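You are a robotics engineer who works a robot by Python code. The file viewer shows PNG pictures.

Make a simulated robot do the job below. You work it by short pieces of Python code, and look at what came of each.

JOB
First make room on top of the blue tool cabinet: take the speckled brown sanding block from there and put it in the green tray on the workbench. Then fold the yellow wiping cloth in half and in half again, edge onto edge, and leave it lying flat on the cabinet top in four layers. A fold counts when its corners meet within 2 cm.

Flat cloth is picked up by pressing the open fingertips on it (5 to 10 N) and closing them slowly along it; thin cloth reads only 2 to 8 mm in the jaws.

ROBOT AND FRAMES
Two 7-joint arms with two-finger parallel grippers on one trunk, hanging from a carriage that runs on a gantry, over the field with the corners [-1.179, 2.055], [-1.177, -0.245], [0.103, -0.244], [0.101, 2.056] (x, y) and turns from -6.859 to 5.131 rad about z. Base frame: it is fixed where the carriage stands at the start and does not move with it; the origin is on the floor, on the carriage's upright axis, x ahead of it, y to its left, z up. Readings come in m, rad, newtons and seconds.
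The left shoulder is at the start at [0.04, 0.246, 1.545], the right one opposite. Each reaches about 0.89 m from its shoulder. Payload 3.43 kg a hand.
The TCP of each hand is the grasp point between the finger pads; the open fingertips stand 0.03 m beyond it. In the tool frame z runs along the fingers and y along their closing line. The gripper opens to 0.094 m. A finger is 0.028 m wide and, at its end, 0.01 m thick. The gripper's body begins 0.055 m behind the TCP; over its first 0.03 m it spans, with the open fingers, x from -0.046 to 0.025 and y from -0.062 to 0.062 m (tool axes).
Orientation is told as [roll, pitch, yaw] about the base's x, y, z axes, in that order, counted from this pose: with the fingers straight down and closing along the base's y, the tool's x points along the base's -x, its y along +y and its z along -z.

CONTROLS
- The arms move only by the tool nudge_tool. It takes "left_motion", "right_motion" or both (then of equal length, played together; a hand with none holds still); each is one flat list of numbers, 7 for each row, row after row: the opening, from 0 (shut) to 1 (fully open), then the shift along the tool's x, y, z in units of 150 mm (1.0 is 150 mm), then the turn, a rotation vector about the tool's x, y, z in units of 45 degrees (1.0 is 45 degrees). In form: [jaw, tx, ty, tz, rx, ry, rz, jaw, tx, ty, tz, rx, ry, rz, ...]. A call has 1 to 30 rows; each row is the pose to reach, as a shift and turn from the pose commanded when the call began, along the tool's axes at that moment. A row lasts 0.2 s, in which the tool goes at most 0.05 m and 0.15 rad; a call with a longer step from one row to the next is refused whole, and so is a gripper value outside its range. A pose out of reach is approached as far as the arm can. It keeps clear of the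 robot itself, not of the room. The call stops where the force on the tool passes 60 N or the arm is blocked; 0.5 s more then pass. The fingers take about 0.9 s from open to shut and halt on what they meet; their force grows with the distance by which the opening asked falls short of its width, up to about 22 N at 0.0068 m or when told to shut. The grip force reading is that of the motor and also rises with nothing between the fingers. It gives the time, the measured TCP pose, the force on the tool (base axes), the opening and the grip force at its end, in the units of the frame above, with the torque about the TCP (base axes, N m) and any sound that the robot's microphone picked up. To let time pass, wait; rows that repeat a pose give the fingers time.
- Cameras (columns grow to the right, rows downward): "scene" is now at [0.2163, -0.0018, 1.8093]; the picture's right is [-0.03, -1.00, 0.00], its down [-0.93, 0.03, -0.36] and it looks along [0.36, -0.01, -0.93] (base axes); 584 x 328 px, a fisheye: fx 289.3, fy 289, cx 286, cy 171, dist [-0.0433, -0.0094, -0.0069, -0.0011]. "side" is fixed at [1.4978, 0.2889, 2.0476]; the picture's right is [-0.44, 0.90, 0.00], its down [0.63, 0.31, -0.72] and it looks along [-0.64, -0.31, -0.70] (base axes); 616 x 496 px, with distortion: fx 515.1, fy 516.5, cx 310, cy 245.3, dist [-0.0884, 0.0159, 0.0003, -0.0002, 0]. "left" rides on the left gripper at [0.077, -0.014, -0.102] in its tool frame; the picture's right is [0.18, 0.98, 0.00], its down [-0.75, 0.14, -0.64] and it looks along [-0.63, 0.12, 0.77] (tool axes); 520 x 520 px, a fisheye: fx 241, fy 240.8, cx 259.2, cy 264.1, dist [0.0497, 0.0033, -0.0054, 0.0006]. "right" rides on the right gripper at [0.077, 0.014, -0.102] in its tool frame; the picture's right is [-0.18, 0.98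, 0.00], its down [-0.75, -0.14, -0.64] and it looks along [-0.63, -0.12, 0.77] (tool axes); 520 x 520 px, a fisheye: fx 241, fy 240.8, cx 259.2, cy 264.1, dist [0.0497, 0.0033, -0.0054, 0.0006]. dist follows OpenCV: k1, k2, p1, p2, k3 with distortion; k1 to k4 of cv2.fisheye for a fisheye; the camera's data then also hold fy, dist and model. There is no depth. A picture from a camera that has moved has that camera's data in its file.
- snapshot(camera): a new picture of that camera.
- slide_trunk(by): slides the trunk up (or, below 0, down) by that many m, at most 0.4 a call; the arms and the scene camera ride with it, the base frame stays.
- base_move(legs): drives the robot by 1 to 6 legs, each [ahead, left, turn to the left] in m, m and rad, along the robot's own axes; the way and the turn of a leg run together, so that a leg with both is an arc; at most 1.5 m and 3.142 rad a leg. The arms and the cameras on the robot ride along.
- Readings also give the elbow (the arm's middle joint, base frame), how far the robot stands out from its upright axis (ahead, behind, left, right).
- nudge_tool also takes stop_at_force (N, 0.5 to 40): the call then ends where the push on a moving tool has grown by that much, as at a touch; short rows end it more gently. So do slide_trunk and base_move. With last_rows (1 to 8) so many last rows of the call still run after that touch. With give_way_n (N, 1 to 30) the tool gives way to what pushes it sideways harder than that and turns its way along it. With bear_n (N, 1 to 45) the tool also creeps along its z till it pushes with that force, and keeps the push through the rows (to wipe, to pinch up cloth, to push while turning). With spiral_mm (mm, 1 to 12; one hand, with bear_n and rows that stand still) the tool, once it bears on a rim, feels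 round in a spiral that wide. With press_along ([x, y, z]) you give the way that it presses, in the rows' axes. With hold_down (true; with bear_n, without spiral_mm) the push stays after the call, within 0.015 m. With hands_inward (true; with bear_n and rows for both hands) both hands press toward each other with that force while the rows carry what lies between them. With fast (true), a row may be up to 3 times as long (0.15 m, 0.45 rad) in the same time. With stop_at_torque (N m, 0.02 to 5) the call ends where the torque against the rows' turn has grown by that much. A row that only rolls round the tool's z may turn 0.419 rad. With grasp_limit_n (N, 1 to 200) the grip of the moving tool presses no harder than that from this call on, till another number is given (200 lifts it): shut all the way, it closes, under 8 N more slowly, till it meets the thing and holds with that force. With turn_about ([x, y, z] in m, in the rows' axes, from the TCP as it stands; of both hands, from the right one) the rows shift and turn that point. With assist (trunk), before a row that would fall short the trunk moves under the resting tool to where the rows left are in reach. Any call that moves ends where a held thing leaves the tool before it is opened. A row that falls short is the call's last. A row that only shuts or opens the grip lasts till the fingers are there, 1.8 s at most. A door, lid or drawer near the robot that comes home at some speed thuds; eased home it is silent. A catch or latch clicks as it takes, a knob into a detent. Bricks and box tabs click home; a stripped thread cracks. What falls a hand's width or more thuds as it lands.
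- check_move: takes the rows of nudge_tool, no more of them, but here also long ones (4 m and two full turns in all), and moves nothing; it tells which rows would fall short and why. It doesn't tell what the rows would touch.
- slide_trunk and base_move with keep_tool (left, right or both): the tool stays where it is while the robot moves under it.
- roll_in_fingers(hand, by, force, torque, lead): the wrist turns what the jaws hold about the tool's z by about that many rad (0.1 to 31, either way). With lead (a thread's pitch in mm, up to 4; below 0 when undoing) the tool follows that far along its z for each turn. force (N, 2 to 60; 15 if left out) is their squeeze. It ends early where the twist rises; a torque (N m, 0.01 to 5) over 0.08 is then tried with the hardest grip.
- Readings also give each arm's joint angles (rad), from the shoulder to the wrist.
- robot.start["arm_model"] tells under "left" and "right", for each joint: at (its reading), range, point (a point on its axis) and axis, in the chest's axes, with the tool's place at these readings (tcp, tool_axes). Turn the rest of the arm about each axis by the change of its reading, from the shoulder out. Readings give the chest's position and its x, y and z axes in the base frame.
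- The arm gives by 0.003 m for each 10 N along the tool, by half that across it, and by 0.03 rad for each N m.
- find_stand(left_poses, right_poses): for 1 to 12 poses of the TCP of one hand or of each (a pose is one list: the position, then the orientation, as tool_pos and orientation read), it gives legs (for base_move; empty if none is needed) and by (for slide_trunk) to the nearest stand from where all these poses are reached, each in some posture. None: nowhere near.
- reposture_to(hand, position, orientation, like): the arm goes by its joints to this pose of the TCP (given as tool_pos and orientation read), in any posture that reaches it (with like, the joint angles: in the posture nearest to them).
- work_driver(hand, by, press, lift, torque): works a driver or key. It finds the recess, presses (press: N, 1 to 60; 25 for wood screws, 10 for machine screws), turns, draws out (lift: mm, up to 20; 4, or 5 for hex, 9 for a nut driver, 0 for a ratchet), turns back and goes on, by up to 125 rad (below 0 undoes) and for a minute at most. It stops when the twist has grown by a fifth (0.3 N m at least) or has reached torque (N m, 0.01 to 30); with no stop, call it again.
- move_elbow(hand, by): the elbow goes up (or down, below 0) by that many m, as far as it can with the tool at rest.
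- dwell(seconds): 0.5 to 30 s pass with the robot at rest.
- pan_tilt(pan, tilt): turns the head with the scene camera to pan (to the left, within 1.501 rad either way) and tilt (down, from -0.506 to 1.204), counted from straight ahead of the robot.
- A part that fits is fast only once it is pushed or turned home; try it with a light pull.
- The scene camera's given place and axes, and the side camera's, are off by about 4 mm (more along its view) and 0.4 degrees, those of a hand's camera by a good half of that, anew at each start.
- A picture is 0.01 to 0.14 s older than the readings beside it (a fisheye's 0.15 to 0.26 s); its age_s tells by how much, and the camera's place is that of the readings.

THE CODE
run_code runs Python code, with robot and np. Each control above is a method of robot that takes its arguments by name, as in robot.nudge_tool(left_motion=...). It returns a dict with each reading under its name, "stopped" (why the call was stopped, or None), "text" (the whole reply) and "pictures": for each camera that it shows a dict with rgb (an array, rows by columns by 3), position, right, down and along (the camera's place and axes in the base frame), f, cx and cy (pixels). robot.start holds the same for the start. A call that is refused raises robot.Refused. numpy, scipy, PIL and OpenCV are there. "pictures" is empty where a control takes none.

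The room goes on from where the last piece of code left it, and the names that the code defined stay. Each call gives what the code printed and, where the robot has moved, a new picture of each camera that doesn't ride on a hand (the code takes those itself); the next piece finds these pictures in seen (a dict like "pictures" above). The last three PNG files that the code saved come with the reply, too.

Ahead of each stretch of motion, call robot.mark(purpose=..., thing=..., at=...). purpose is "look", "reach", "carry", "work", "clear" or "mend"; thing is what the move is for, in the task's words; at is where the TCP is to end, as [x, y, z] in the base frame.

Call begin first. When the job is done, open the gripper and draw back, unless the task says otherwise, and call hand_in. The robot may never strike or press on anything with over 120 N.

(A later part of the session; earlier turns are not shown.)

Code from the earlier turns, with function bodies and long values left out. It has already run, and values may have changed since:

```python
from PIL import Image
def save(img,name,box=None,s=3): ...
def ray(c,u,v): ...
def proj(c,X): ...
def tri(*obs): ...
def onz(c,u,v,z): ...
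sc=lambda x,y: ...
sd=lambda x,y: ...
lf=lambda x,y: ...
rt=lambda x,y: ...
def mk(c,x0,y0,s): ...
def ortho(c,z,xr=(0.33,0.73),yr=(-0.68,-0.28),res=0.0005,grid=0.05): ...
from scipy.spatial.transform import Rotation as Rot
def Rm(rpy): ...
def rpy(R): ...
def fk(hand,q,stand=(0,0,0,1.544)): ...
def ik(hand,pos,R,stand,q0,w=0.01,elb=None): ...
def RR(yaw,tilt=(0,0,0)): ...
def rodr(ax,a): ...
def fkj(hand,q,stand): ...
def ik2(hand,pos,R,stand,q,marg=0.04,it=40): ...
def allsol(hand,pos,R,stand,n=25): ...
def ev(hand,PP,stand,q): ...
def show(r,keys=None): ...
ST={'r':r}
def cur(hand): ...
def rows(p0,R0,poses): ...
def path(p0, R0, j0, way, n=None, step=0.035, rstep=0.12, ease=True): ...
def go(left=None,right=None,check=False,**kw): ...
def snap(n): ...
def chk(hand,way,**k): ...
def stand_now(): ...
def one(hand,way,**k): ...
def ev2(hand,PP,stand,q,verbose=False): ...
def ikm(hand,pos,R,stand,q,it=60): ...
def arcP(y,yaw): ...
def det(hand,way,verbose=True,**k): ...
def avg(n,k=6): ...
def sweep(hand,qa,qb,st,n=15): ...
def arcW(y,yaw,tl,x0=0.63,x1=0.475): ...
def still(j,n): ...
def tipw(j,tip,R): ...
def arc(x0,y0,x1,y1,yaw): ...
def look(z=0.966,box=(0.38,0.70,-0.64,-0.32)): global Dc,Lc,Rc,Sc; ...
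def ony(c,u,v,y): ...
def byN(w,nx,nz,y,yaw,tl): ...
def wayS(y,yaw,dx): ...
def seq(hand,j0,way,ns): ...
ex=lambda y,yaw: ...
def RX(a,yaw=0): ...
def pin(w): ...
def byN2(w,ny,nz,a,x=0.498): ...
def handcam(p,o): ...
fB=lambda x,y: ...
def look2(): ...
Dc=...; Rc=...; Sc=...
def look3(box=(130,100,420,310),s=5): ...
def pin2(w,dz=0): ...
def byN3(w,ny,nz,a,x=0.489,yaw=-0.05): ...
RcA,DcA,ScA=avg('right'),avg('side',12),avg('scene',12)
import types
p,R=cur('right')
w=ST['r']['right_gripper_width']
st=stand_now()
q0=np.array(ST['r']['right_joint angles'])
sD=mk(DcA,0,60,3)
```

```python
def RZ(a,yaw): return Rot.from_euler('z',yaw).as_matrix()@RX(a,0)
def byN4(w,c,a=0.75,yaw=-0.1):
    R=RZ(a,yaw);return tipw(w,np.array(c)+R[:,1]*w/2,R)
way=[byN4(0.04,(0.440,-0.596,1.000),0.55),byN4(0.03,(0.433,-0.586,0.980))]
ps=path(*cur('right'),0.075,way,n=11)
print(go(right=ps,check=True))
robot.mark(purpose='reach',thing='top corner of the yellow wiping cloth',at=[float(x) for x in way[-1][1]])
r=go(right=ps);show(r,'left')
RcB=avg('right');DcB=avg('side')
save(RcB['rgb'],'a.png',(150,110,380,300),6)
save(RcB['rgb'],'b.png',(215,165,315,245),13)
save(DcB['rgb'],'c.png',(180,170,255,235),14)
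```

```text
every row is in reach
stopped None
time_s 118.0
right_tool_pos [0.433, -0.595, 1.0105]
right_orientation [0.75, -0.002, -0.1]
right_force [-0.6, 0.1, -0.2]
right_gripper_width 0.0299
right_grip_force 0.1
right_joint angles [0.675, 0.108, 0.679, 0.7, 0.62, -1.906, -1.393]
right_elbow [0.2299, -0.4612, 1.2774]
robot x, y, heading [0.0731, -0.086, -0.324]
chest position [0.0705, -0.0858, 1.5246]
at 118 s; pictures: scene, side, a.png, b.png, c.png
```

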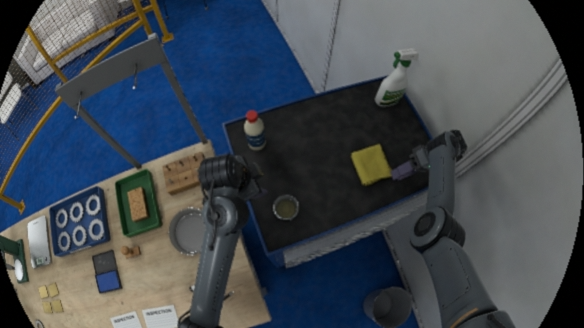

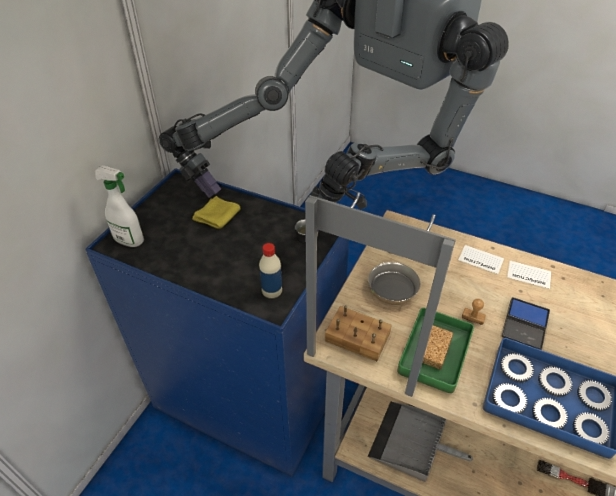

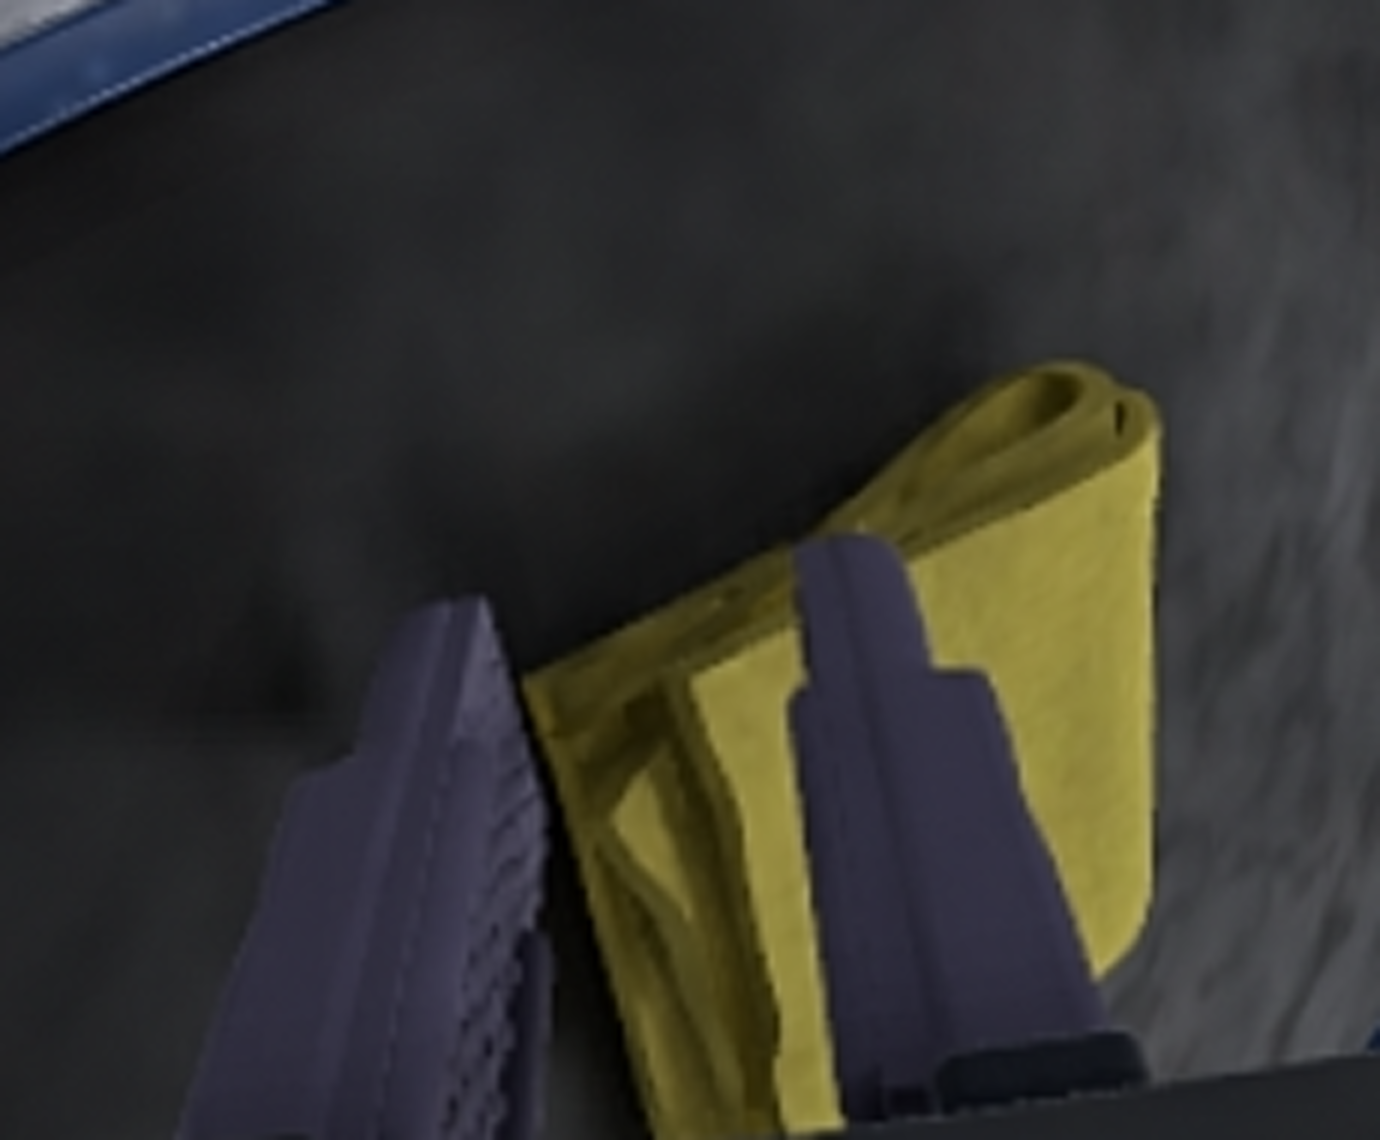

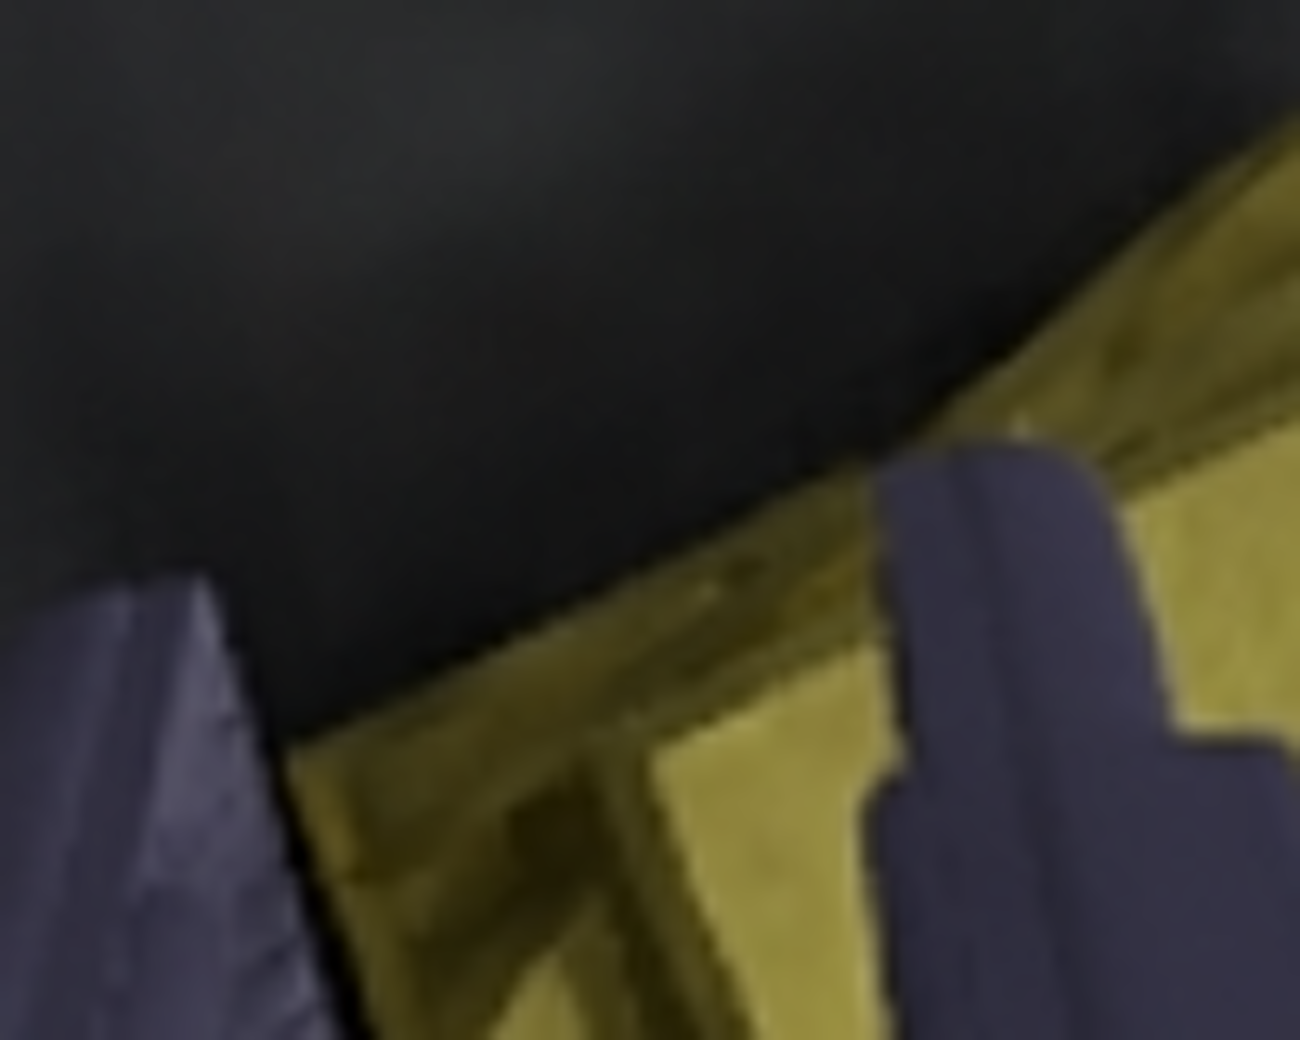

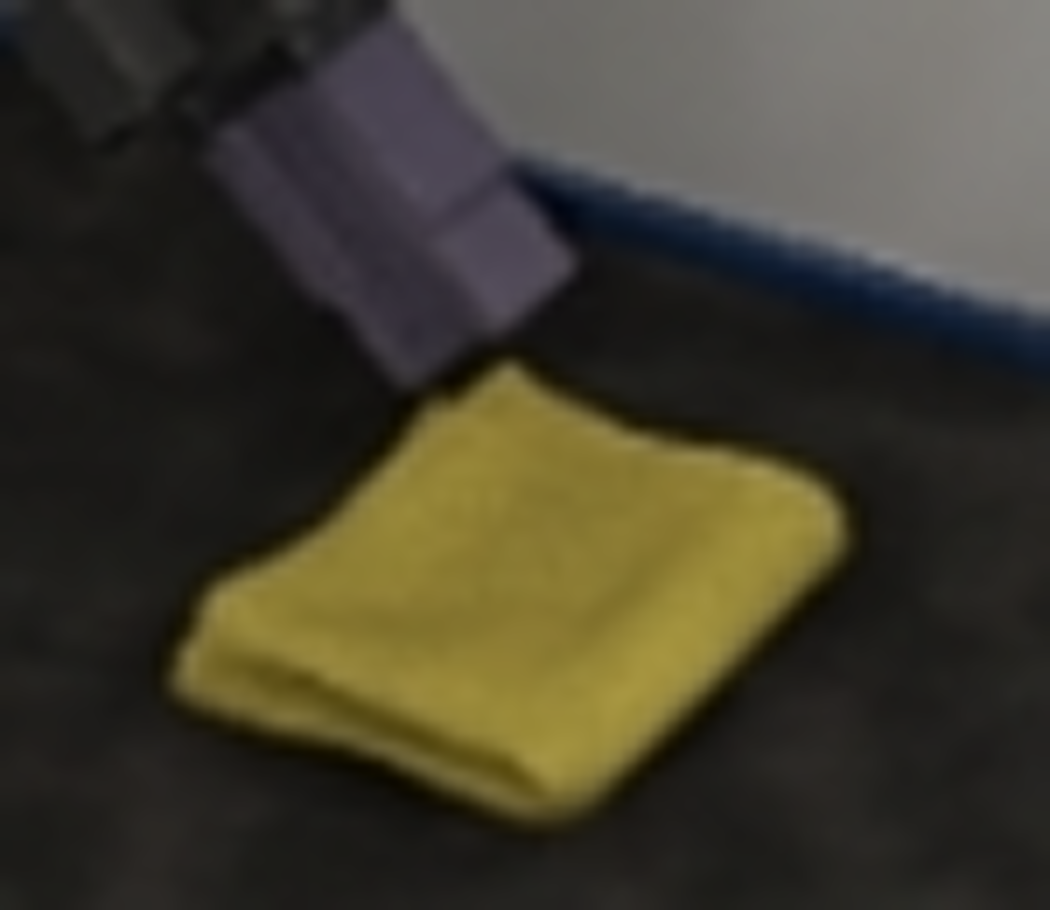

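```python
im=RcB['rgb'].astype(float);im=np.clip((im/255)**0.7*330,0,255).astype(np.uint8)
save(im,'a.png',(225,205,305,305),12)
hA=mk(RcA,195,130,18);hB=mk(RcB,150,110,6)
print('C4top',tri(hA(512,302),hB(690,678)))
print('C3top',tri(hA(310,655),hB(608,820)))
print('C2top',tri(hA(375,440),hB(555,735)))
print('C1',tri(hA(430,325),hB(530,678)))
p,R=cur('right');w=ST['r']['right_gripper_width']
for sy in (-1,1):
    for sx in (1,-1):
        X=p+R@np.array([sx*0.014,sy*w/2,0.03]);uv=proj(RcB,X[None])[0];print(sy,sx,X.round(4),((uv-[150,110])+.5)*6)
save(avg('scene',10)['rgb'],'b.png',(340,135,420,195),16)
```

```text
C4top (array([ 0.439, -0.568,  0.985]), [0.0003, 0.0003])
C3top (array([ 0.452, -0.582,  0.981]), [0.0003, 0.0003])
C2top (array([ 0.445, -0.579,  0.97 ]), [0.0002, 0.0002])
C1 (array([ 0.442, -0.576,  0.964]), [0.0004, 0.0004])
-1 1 [ 0.42  -0.584  0.978] [492.528 596.134]
-1 -1 [ 0.448 -0.587  0.978] [553.941 814.841]
1 1 [ 0.422 -0.562  0.999] [783.681 547.162]
1 -1 [ 0.45  -0.565  0.999] [818.016 775.122]
at 118 s; pictures: a.png, b.png
```

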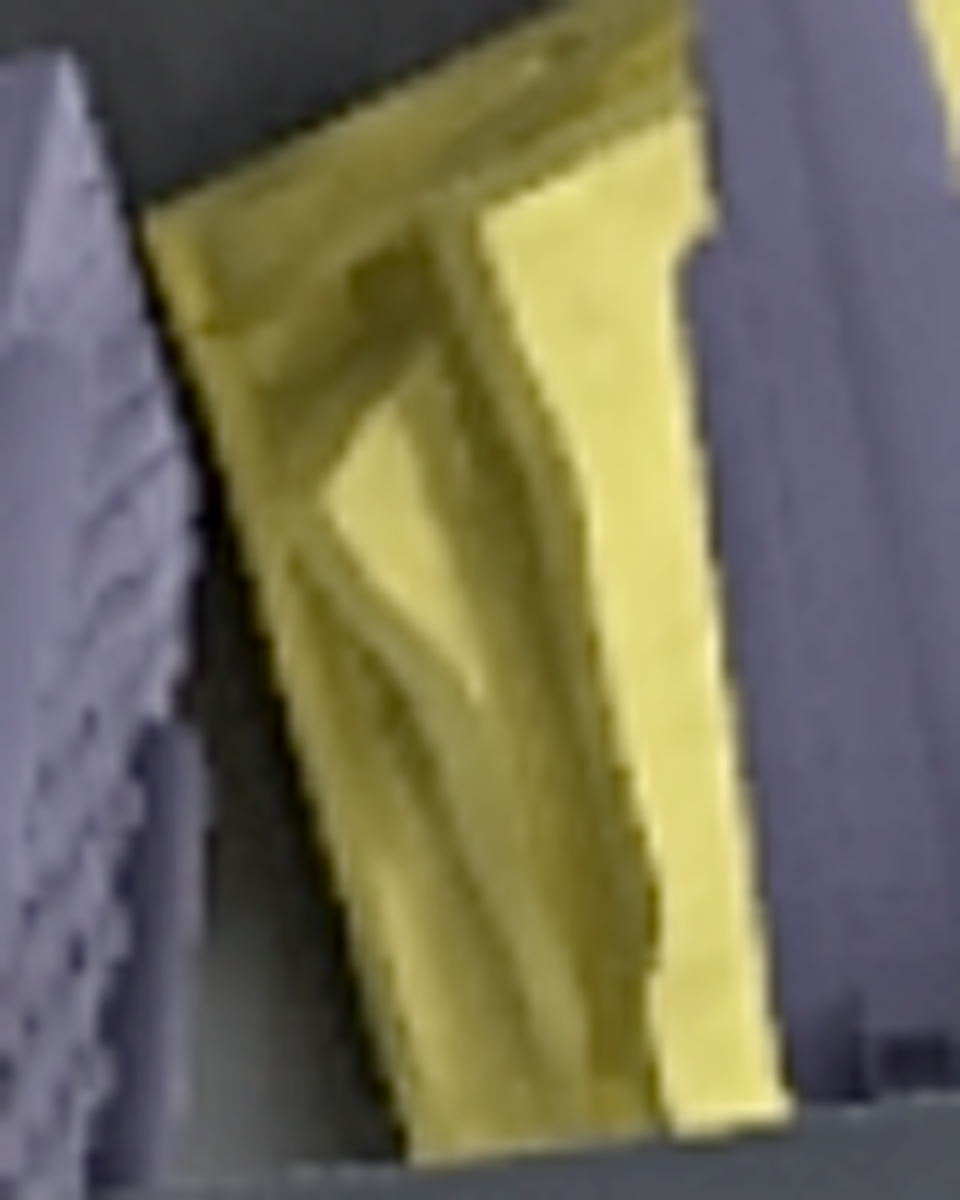

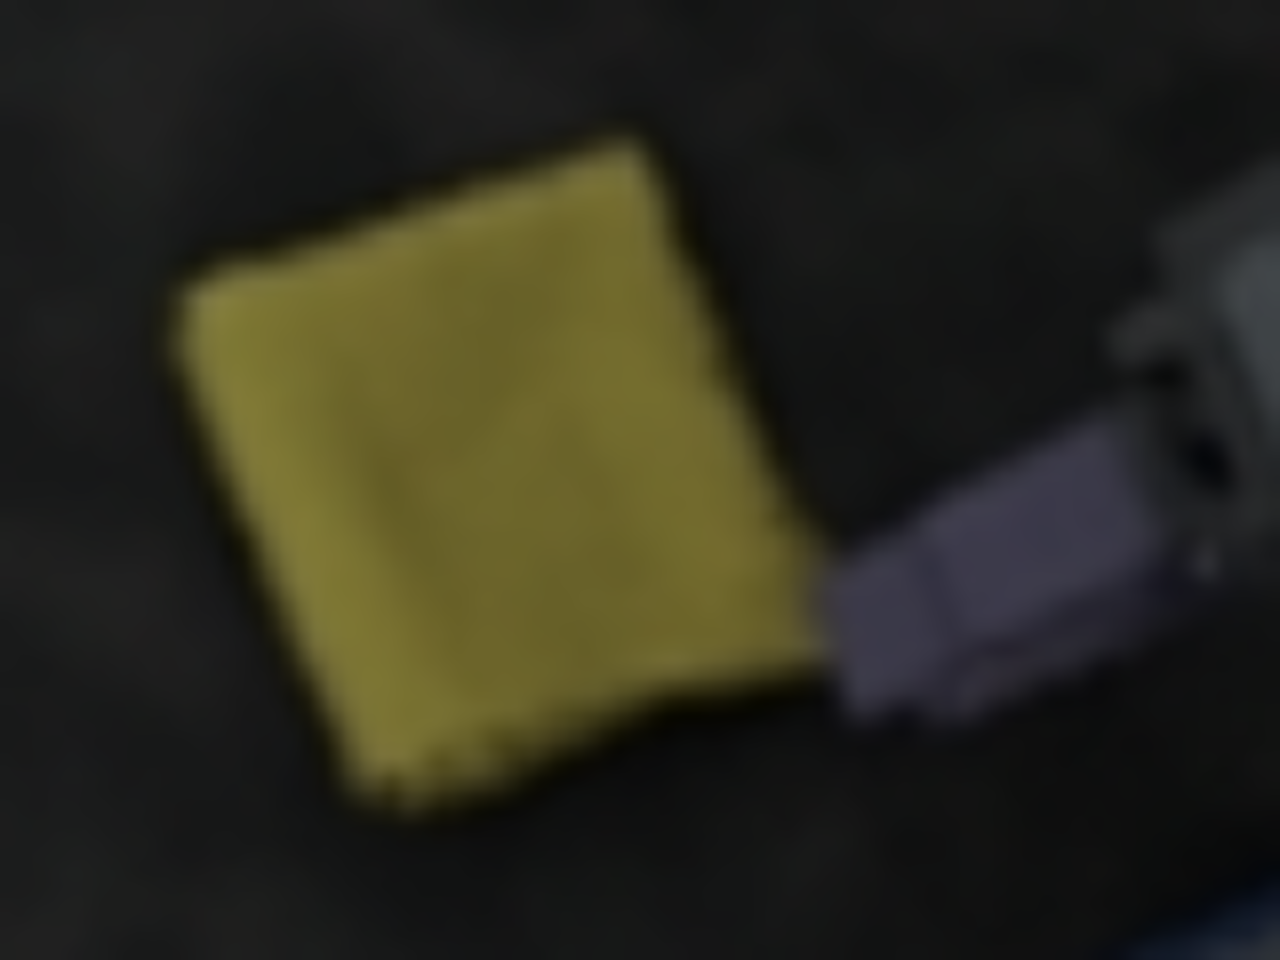

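```python
way=[byN4(0.028,(0.434,-0.564,0.9772)),byN4(0.0,(0.4365,-0.5535,0.9865)),byN4(0.0,(0.4365,-0.5535,0.9865))]
ps=seq('right',0.03,way,[4,6,2])
print(go(right=ps,check=True))
robot.mark(purpose='reach',thing='top corner of the yellow wiping cloth',at=[float(x) for x in way[-1][1]])
r=go(right=ps,grasp_limit_n=10);show(r,'left')
def look4(box=(150,110,380,300),s=6):
    global Rc,Dc,Sc
    Rc=avg('right',4);Dc=avg('side');Sc=avg('scene')
    im=np.clip((Rc['rgb']/255.)**0.8*300,0,255).astype(np.uint8)
    save(im,'a.png',box,s);save(Sc['rgb'],'b.png',(340,135,420,195),13);save(Dc['rgb'],'c.png',(180,170,255,235),14)
look4()
p,R=cur('right');print('tip',(p+0.03*R[:,2]).round(4))
```

```text
every row is in reach
stopped None
time_s 121.6
right_tool_pos [0.4344, -0.5737, 1.0088]
right_orientation [0.752, -0.006, -0.102]
right_force [0.0, 0.3, -0.4]
right_gripper_width 0.0025
right_grip_force 12.0
right_joint angles [0.625, 0.056, 0.653, 0.796, 0.651, -1.939, -1.395]
right_elbow [0.2256, -0.4357, 1.2667]
robot x, y, heading [0.073, -0.086, -0.324]
chest position [0.0704, -0.0859, 1.5246]
tip [ 0.437 -0.553  0.987]
at 122 s; pictures: scene, side, a.png, b.png, c.png
```

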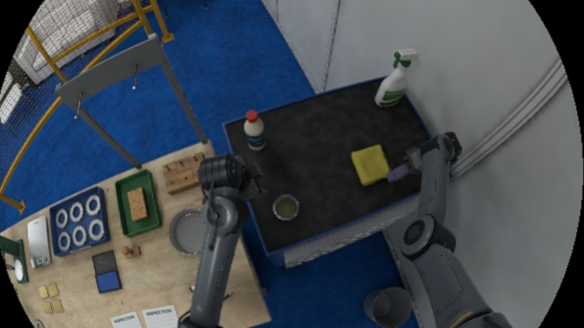

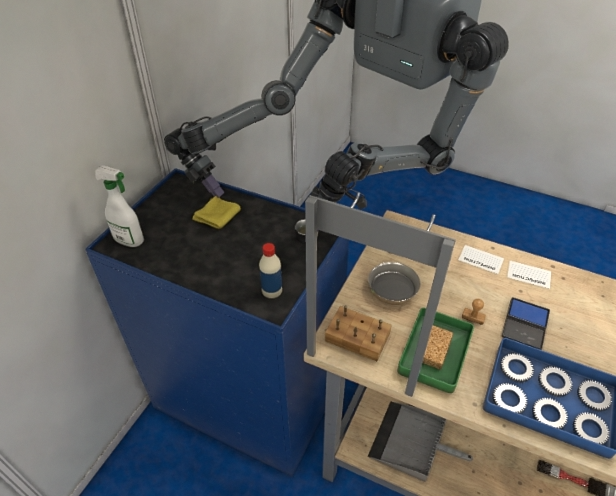

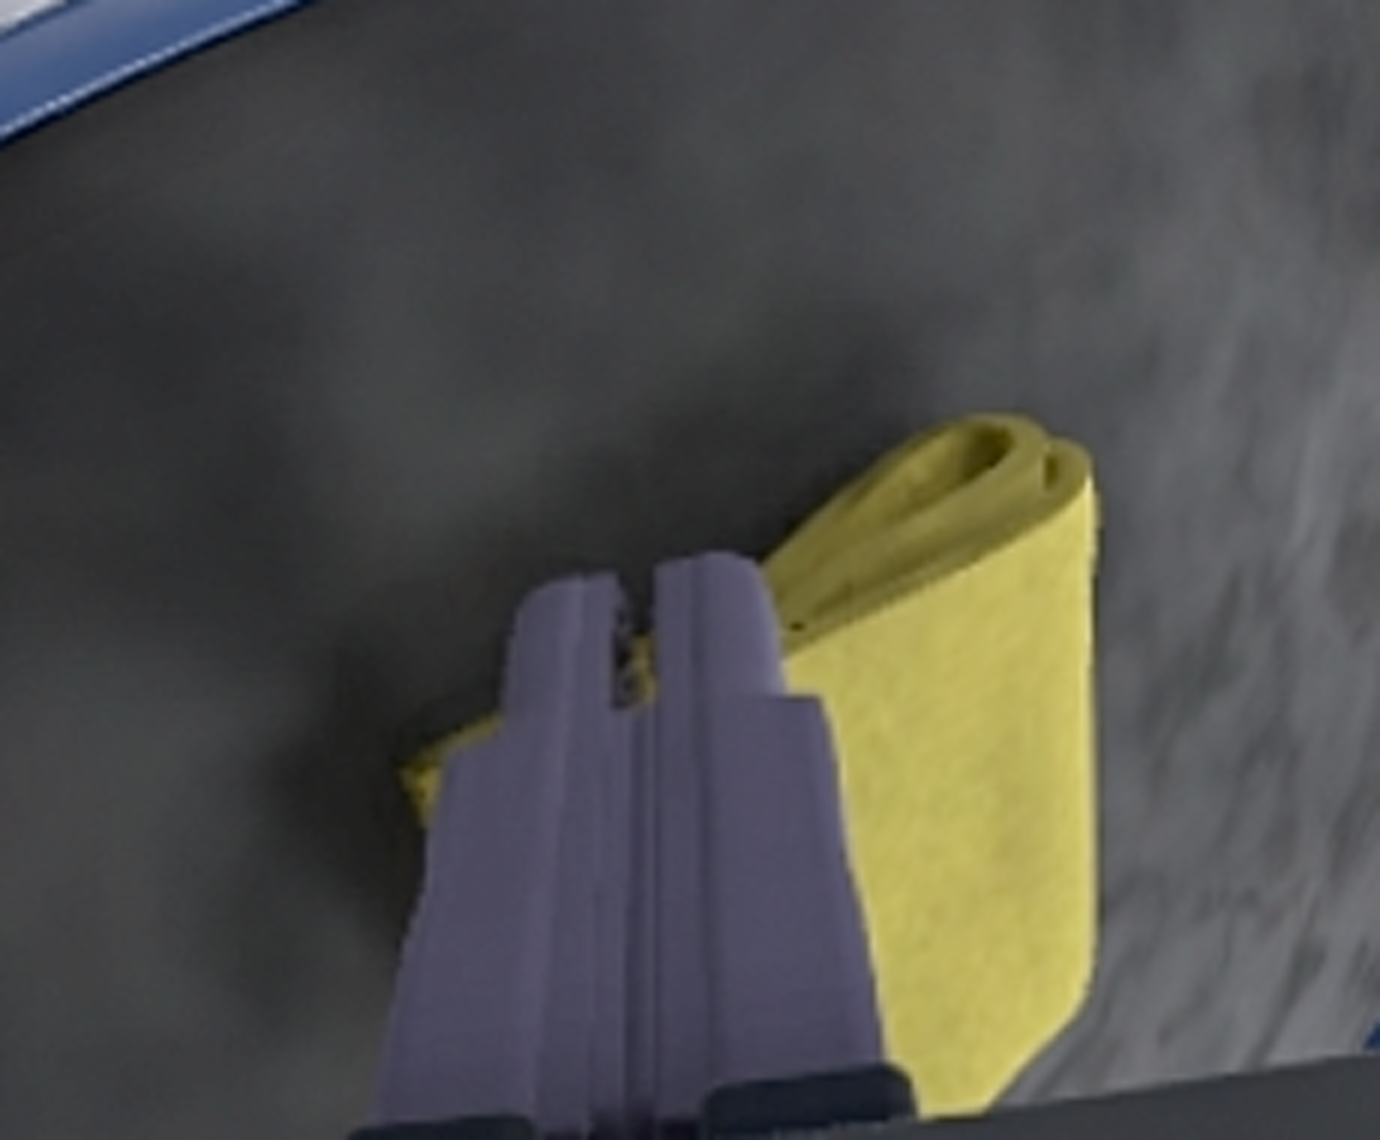

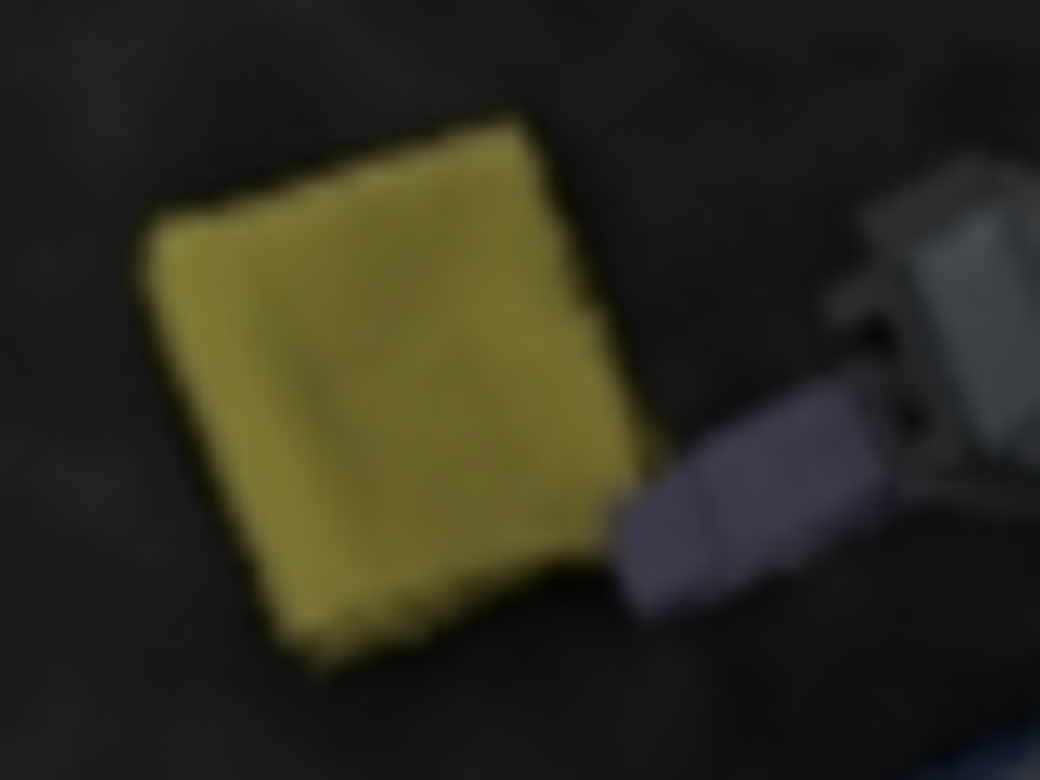

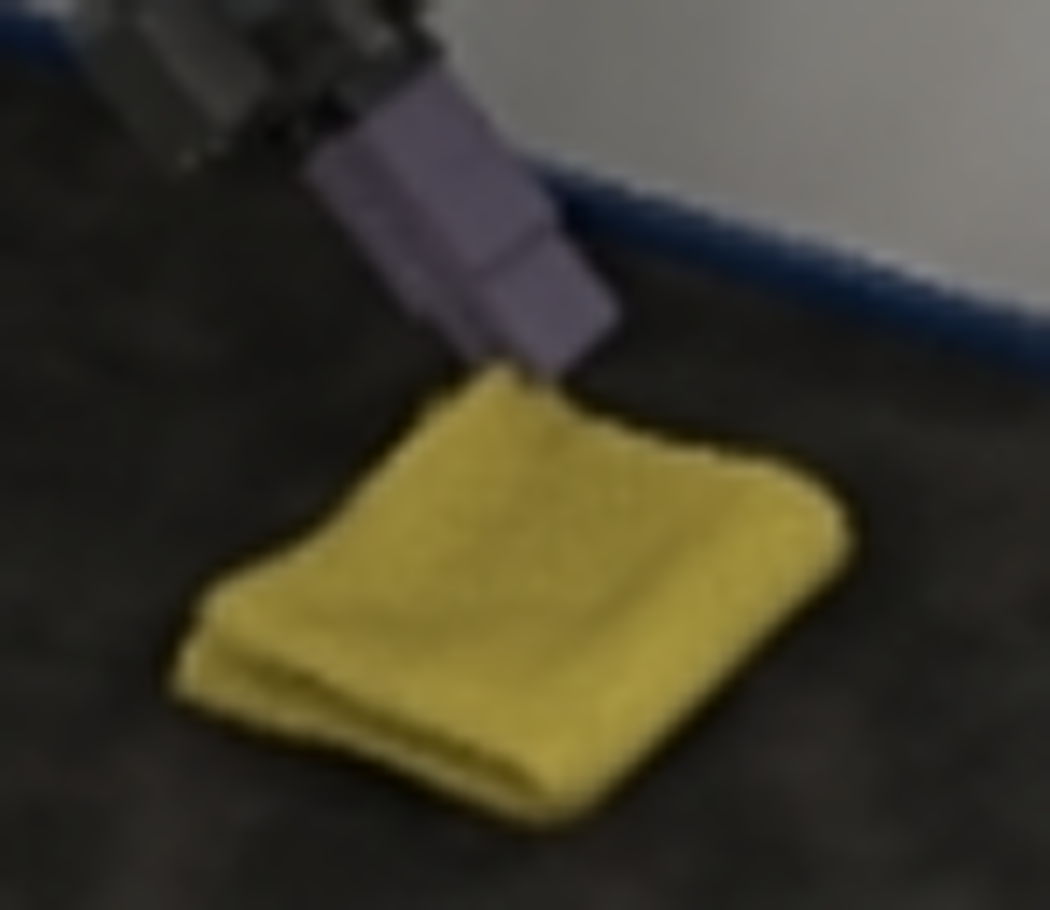

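```python
Rc0,Dc0,Sc0=Rc,Dc,Sc
way=[byN4(0,(0.4385,-0.5555,0.9945),0.75,-0.08),byN4(0,(0.4455,-0.5625,0.9935),0.75,-0.03)]
ps=path(*cur('right'),0,way,n=7)
robot.mark(purpose='mend',thing='top corner of the yellow wiping cloth',at=[float(x) for x in way[-1][1]])
r=go(right=ps);show(r,'left')
look4()
p,R=cur('right');print('tip',(p+0.03*R[:,2]).round(4))
def gam(c):
    c=dict(c);c['rgb']=np.clip((c['rgb']/255.)**0.8*300,0,255).astype(np.uint8);return c
Image.fromarray(np.vstack([np.hstack([ortho(gam(c_),z,(0.425,0.485),(-0.60,-0.45),0.0002,0.01) for c_ in (Rc0,Rc)]) for z in (0.964,0.972,0.98)])).save('b.png')
```

```text
stopped None
time_s 123.2
right_tool_pos [0.4446, -0.5843, 1.0145]
right_orientation [0.746, 0.007, -0.03]
right_force [0.6, 0.3, 0.0]
right_gripper_width 0.0025
right_grip_force 11.7
right_joint angles [0.695, 0.099, 0.63, 0.674, 0.585, -1.916, -1.374]
right_elbow [0.2372, -0.457, 1.2842]
robot x, y, heading [0.073, -0.086, -0.324]
chest position [0.0705, -0.0859, 1.5246]
tip [ 0.445 -0.564  0.993]
at 123 s; pictures: scene, side, a.png, c.png, b.png
```

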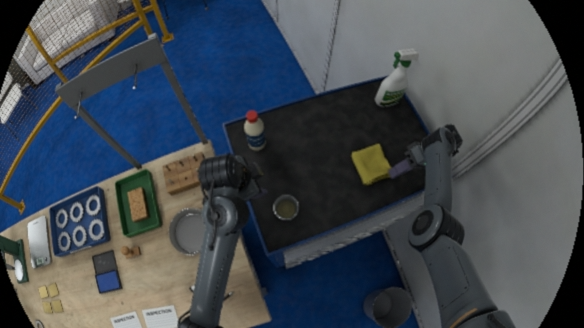

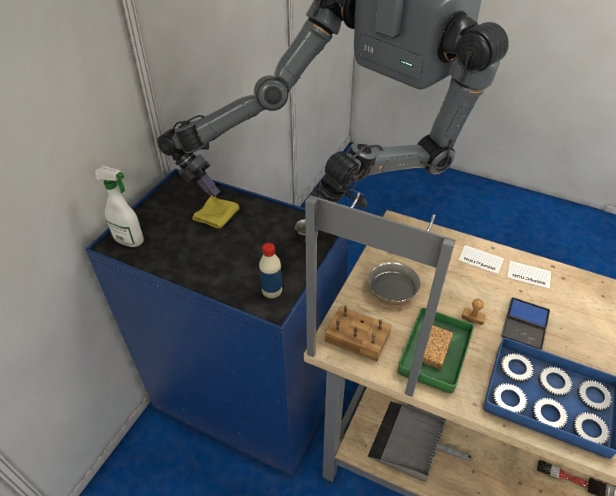

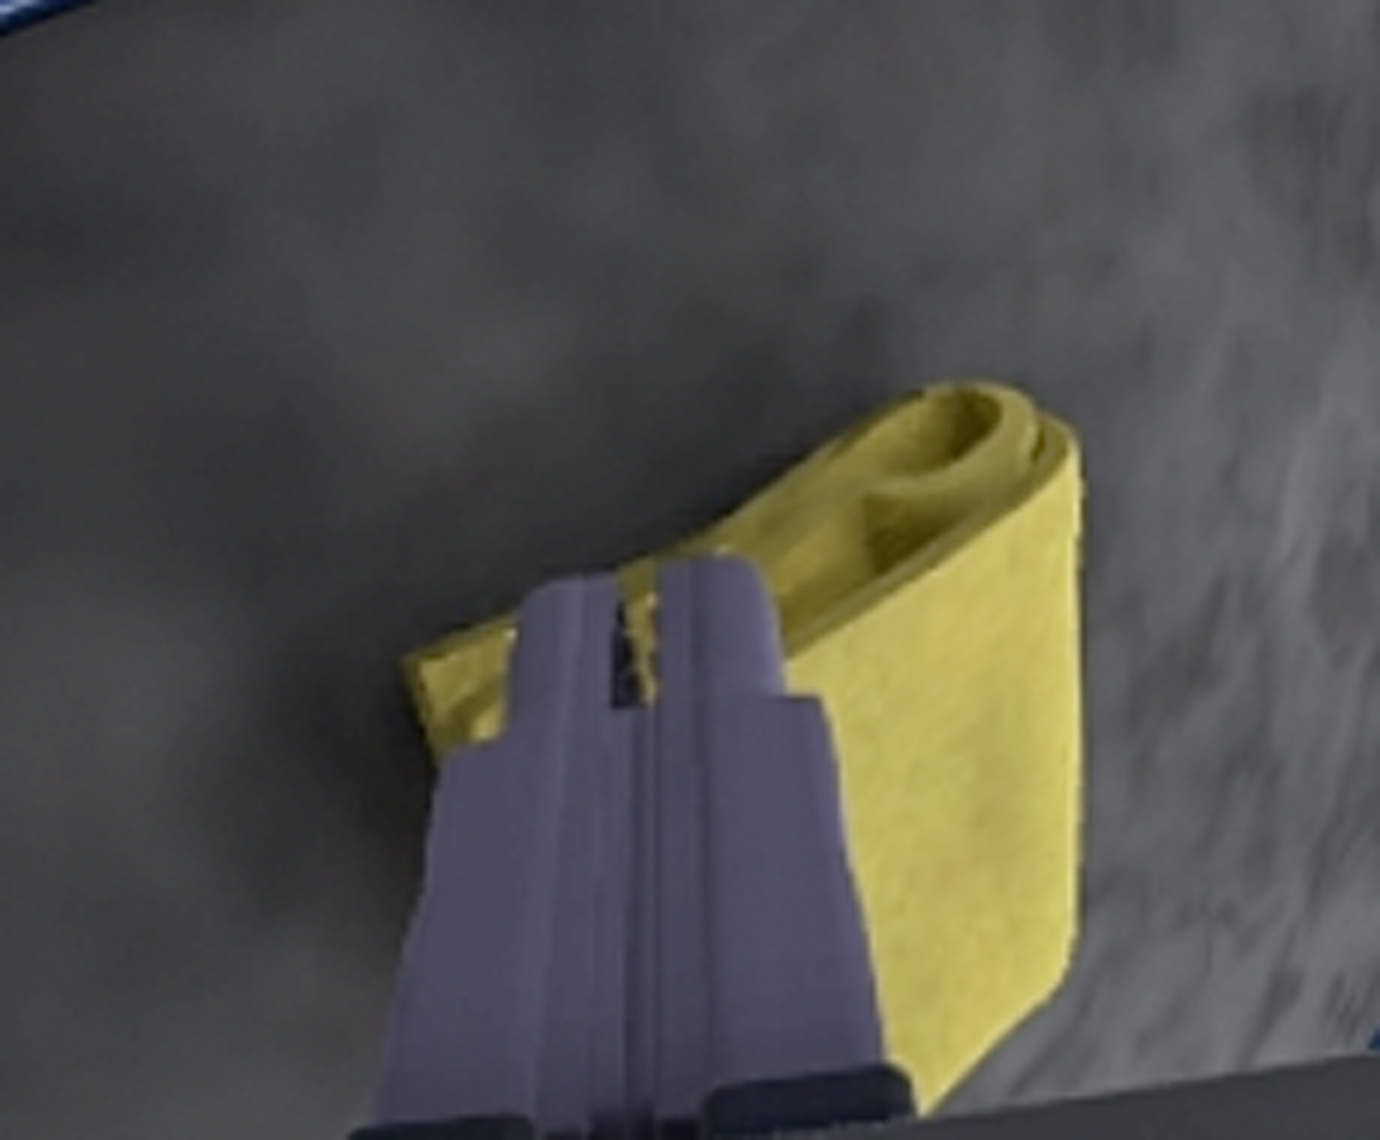

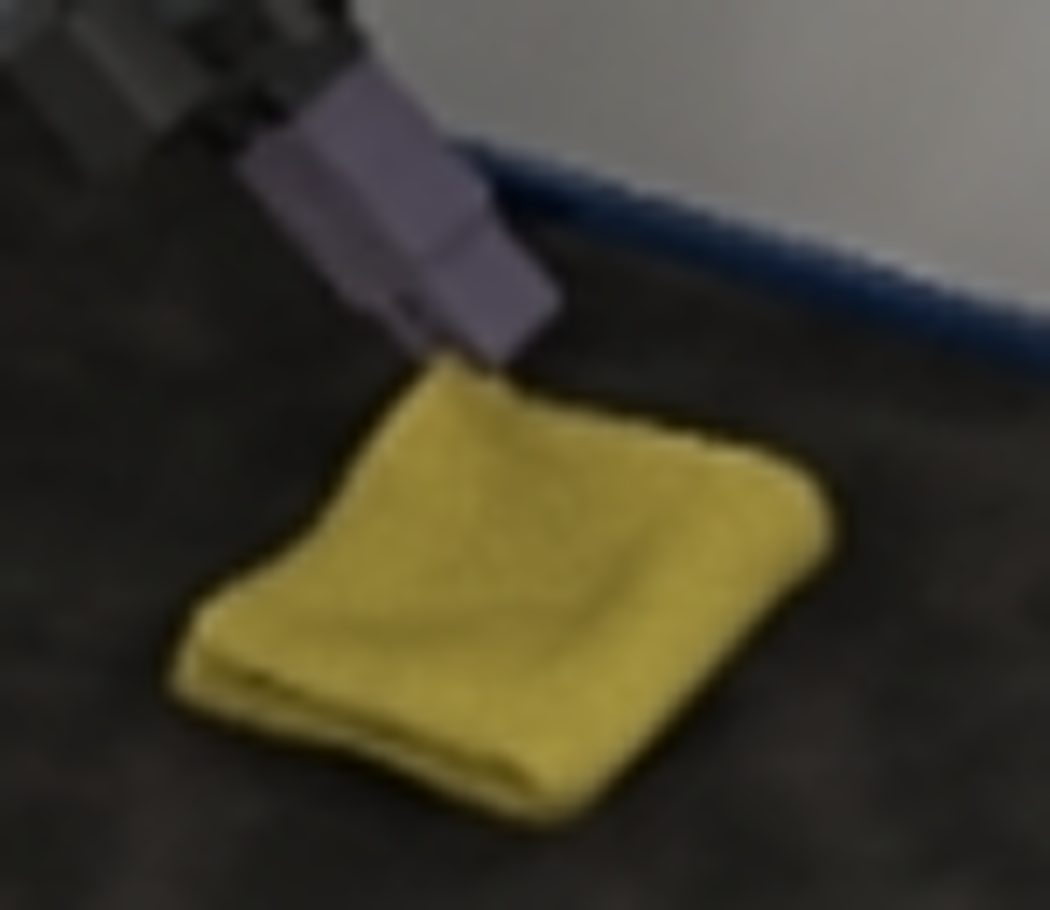

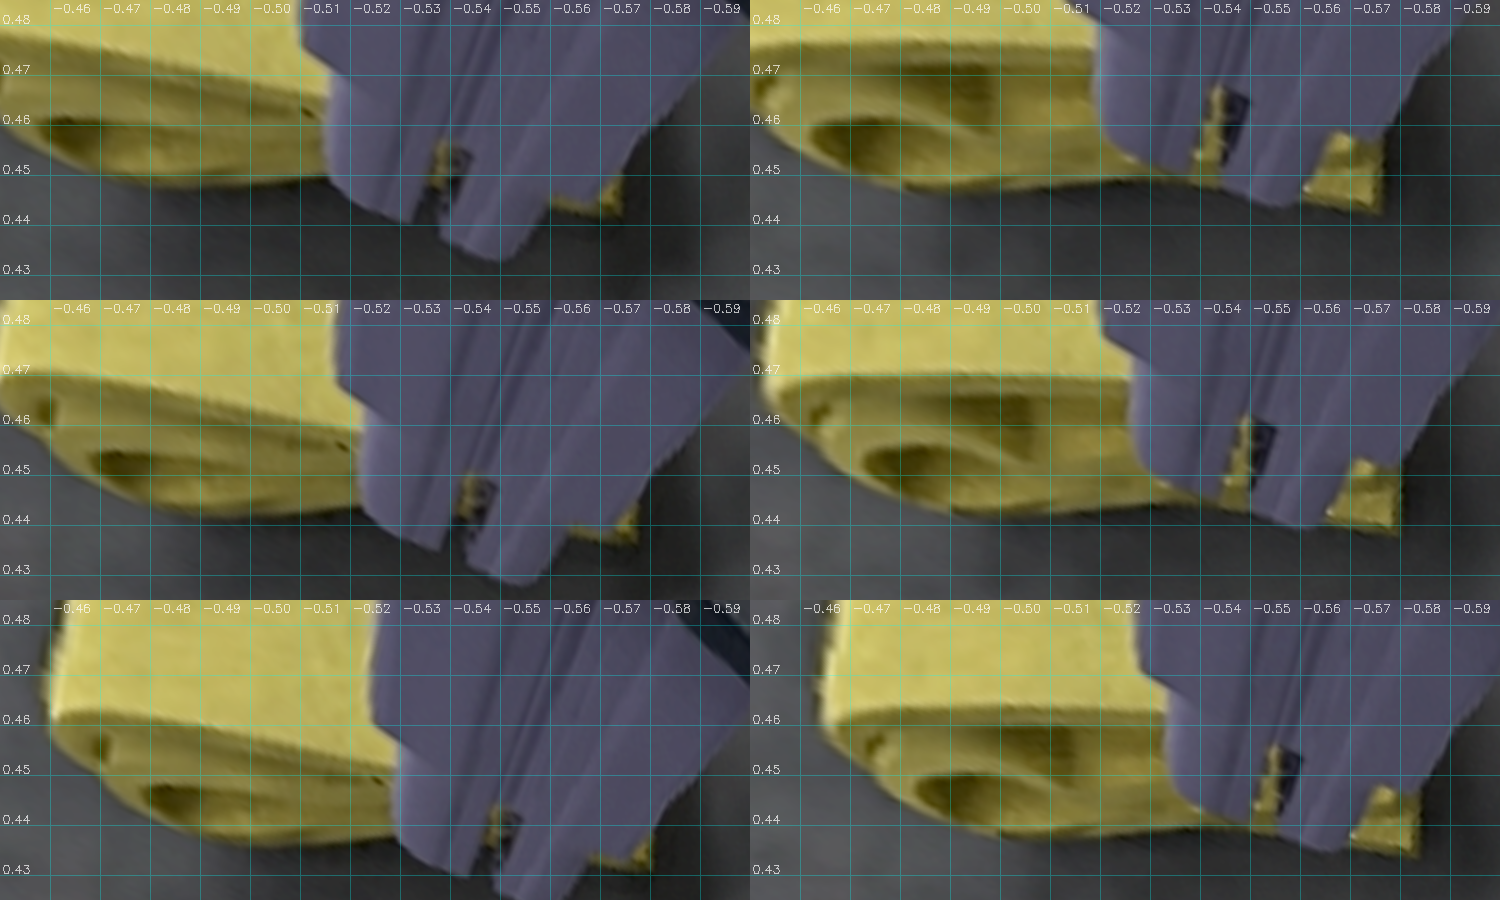

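```python
way=[byN4(0,(0.4475,-0.5665,0.9895),0.75,-0.03),byN4(0.02,(0.4475,-0.570,0.9875),0.75,-0.03),byN4(0.04,(0.4475,-0.598,0.992),0.75,-0.03)]
ps=seq('right',0,way,[2,4,5])
print(go(right=ps,check=True))
robot.mark(purpose='clear',thing='top corner of the yellow wiping cloth',at=[float(x) for x in way[-1][1]])
r=go(right=ps);show(r,'left')
look4()
p,R=cur('right');print('tip',(p+0.03*R[:,2]).round(4))
```

```text
every row is in reach
stopped None
time_s 125.9
right_tool_pos [0.4447, -0.6027, 1.0273]
right_orientation [0.754, -0.004, -0.028]
right_force [-0.4, -0.8, 0.1]
right_gripper_width 0.0402
right_grip_force 0.1
right_joint angles [0.737, 0.143, 0.648, 0.62, 0.548, -1.918, -1.361]
right_elbow [0.2393, -0.4734, 1.2942]
robot x, y, heading [0.073, -0.086, -0.324]
chest position [0.0704, -0.0858, 1.5246]
tip [ 0.445 -0.582  1.005]
at 126 s; pictures: scene, side, a.png, b.png, c.png
```

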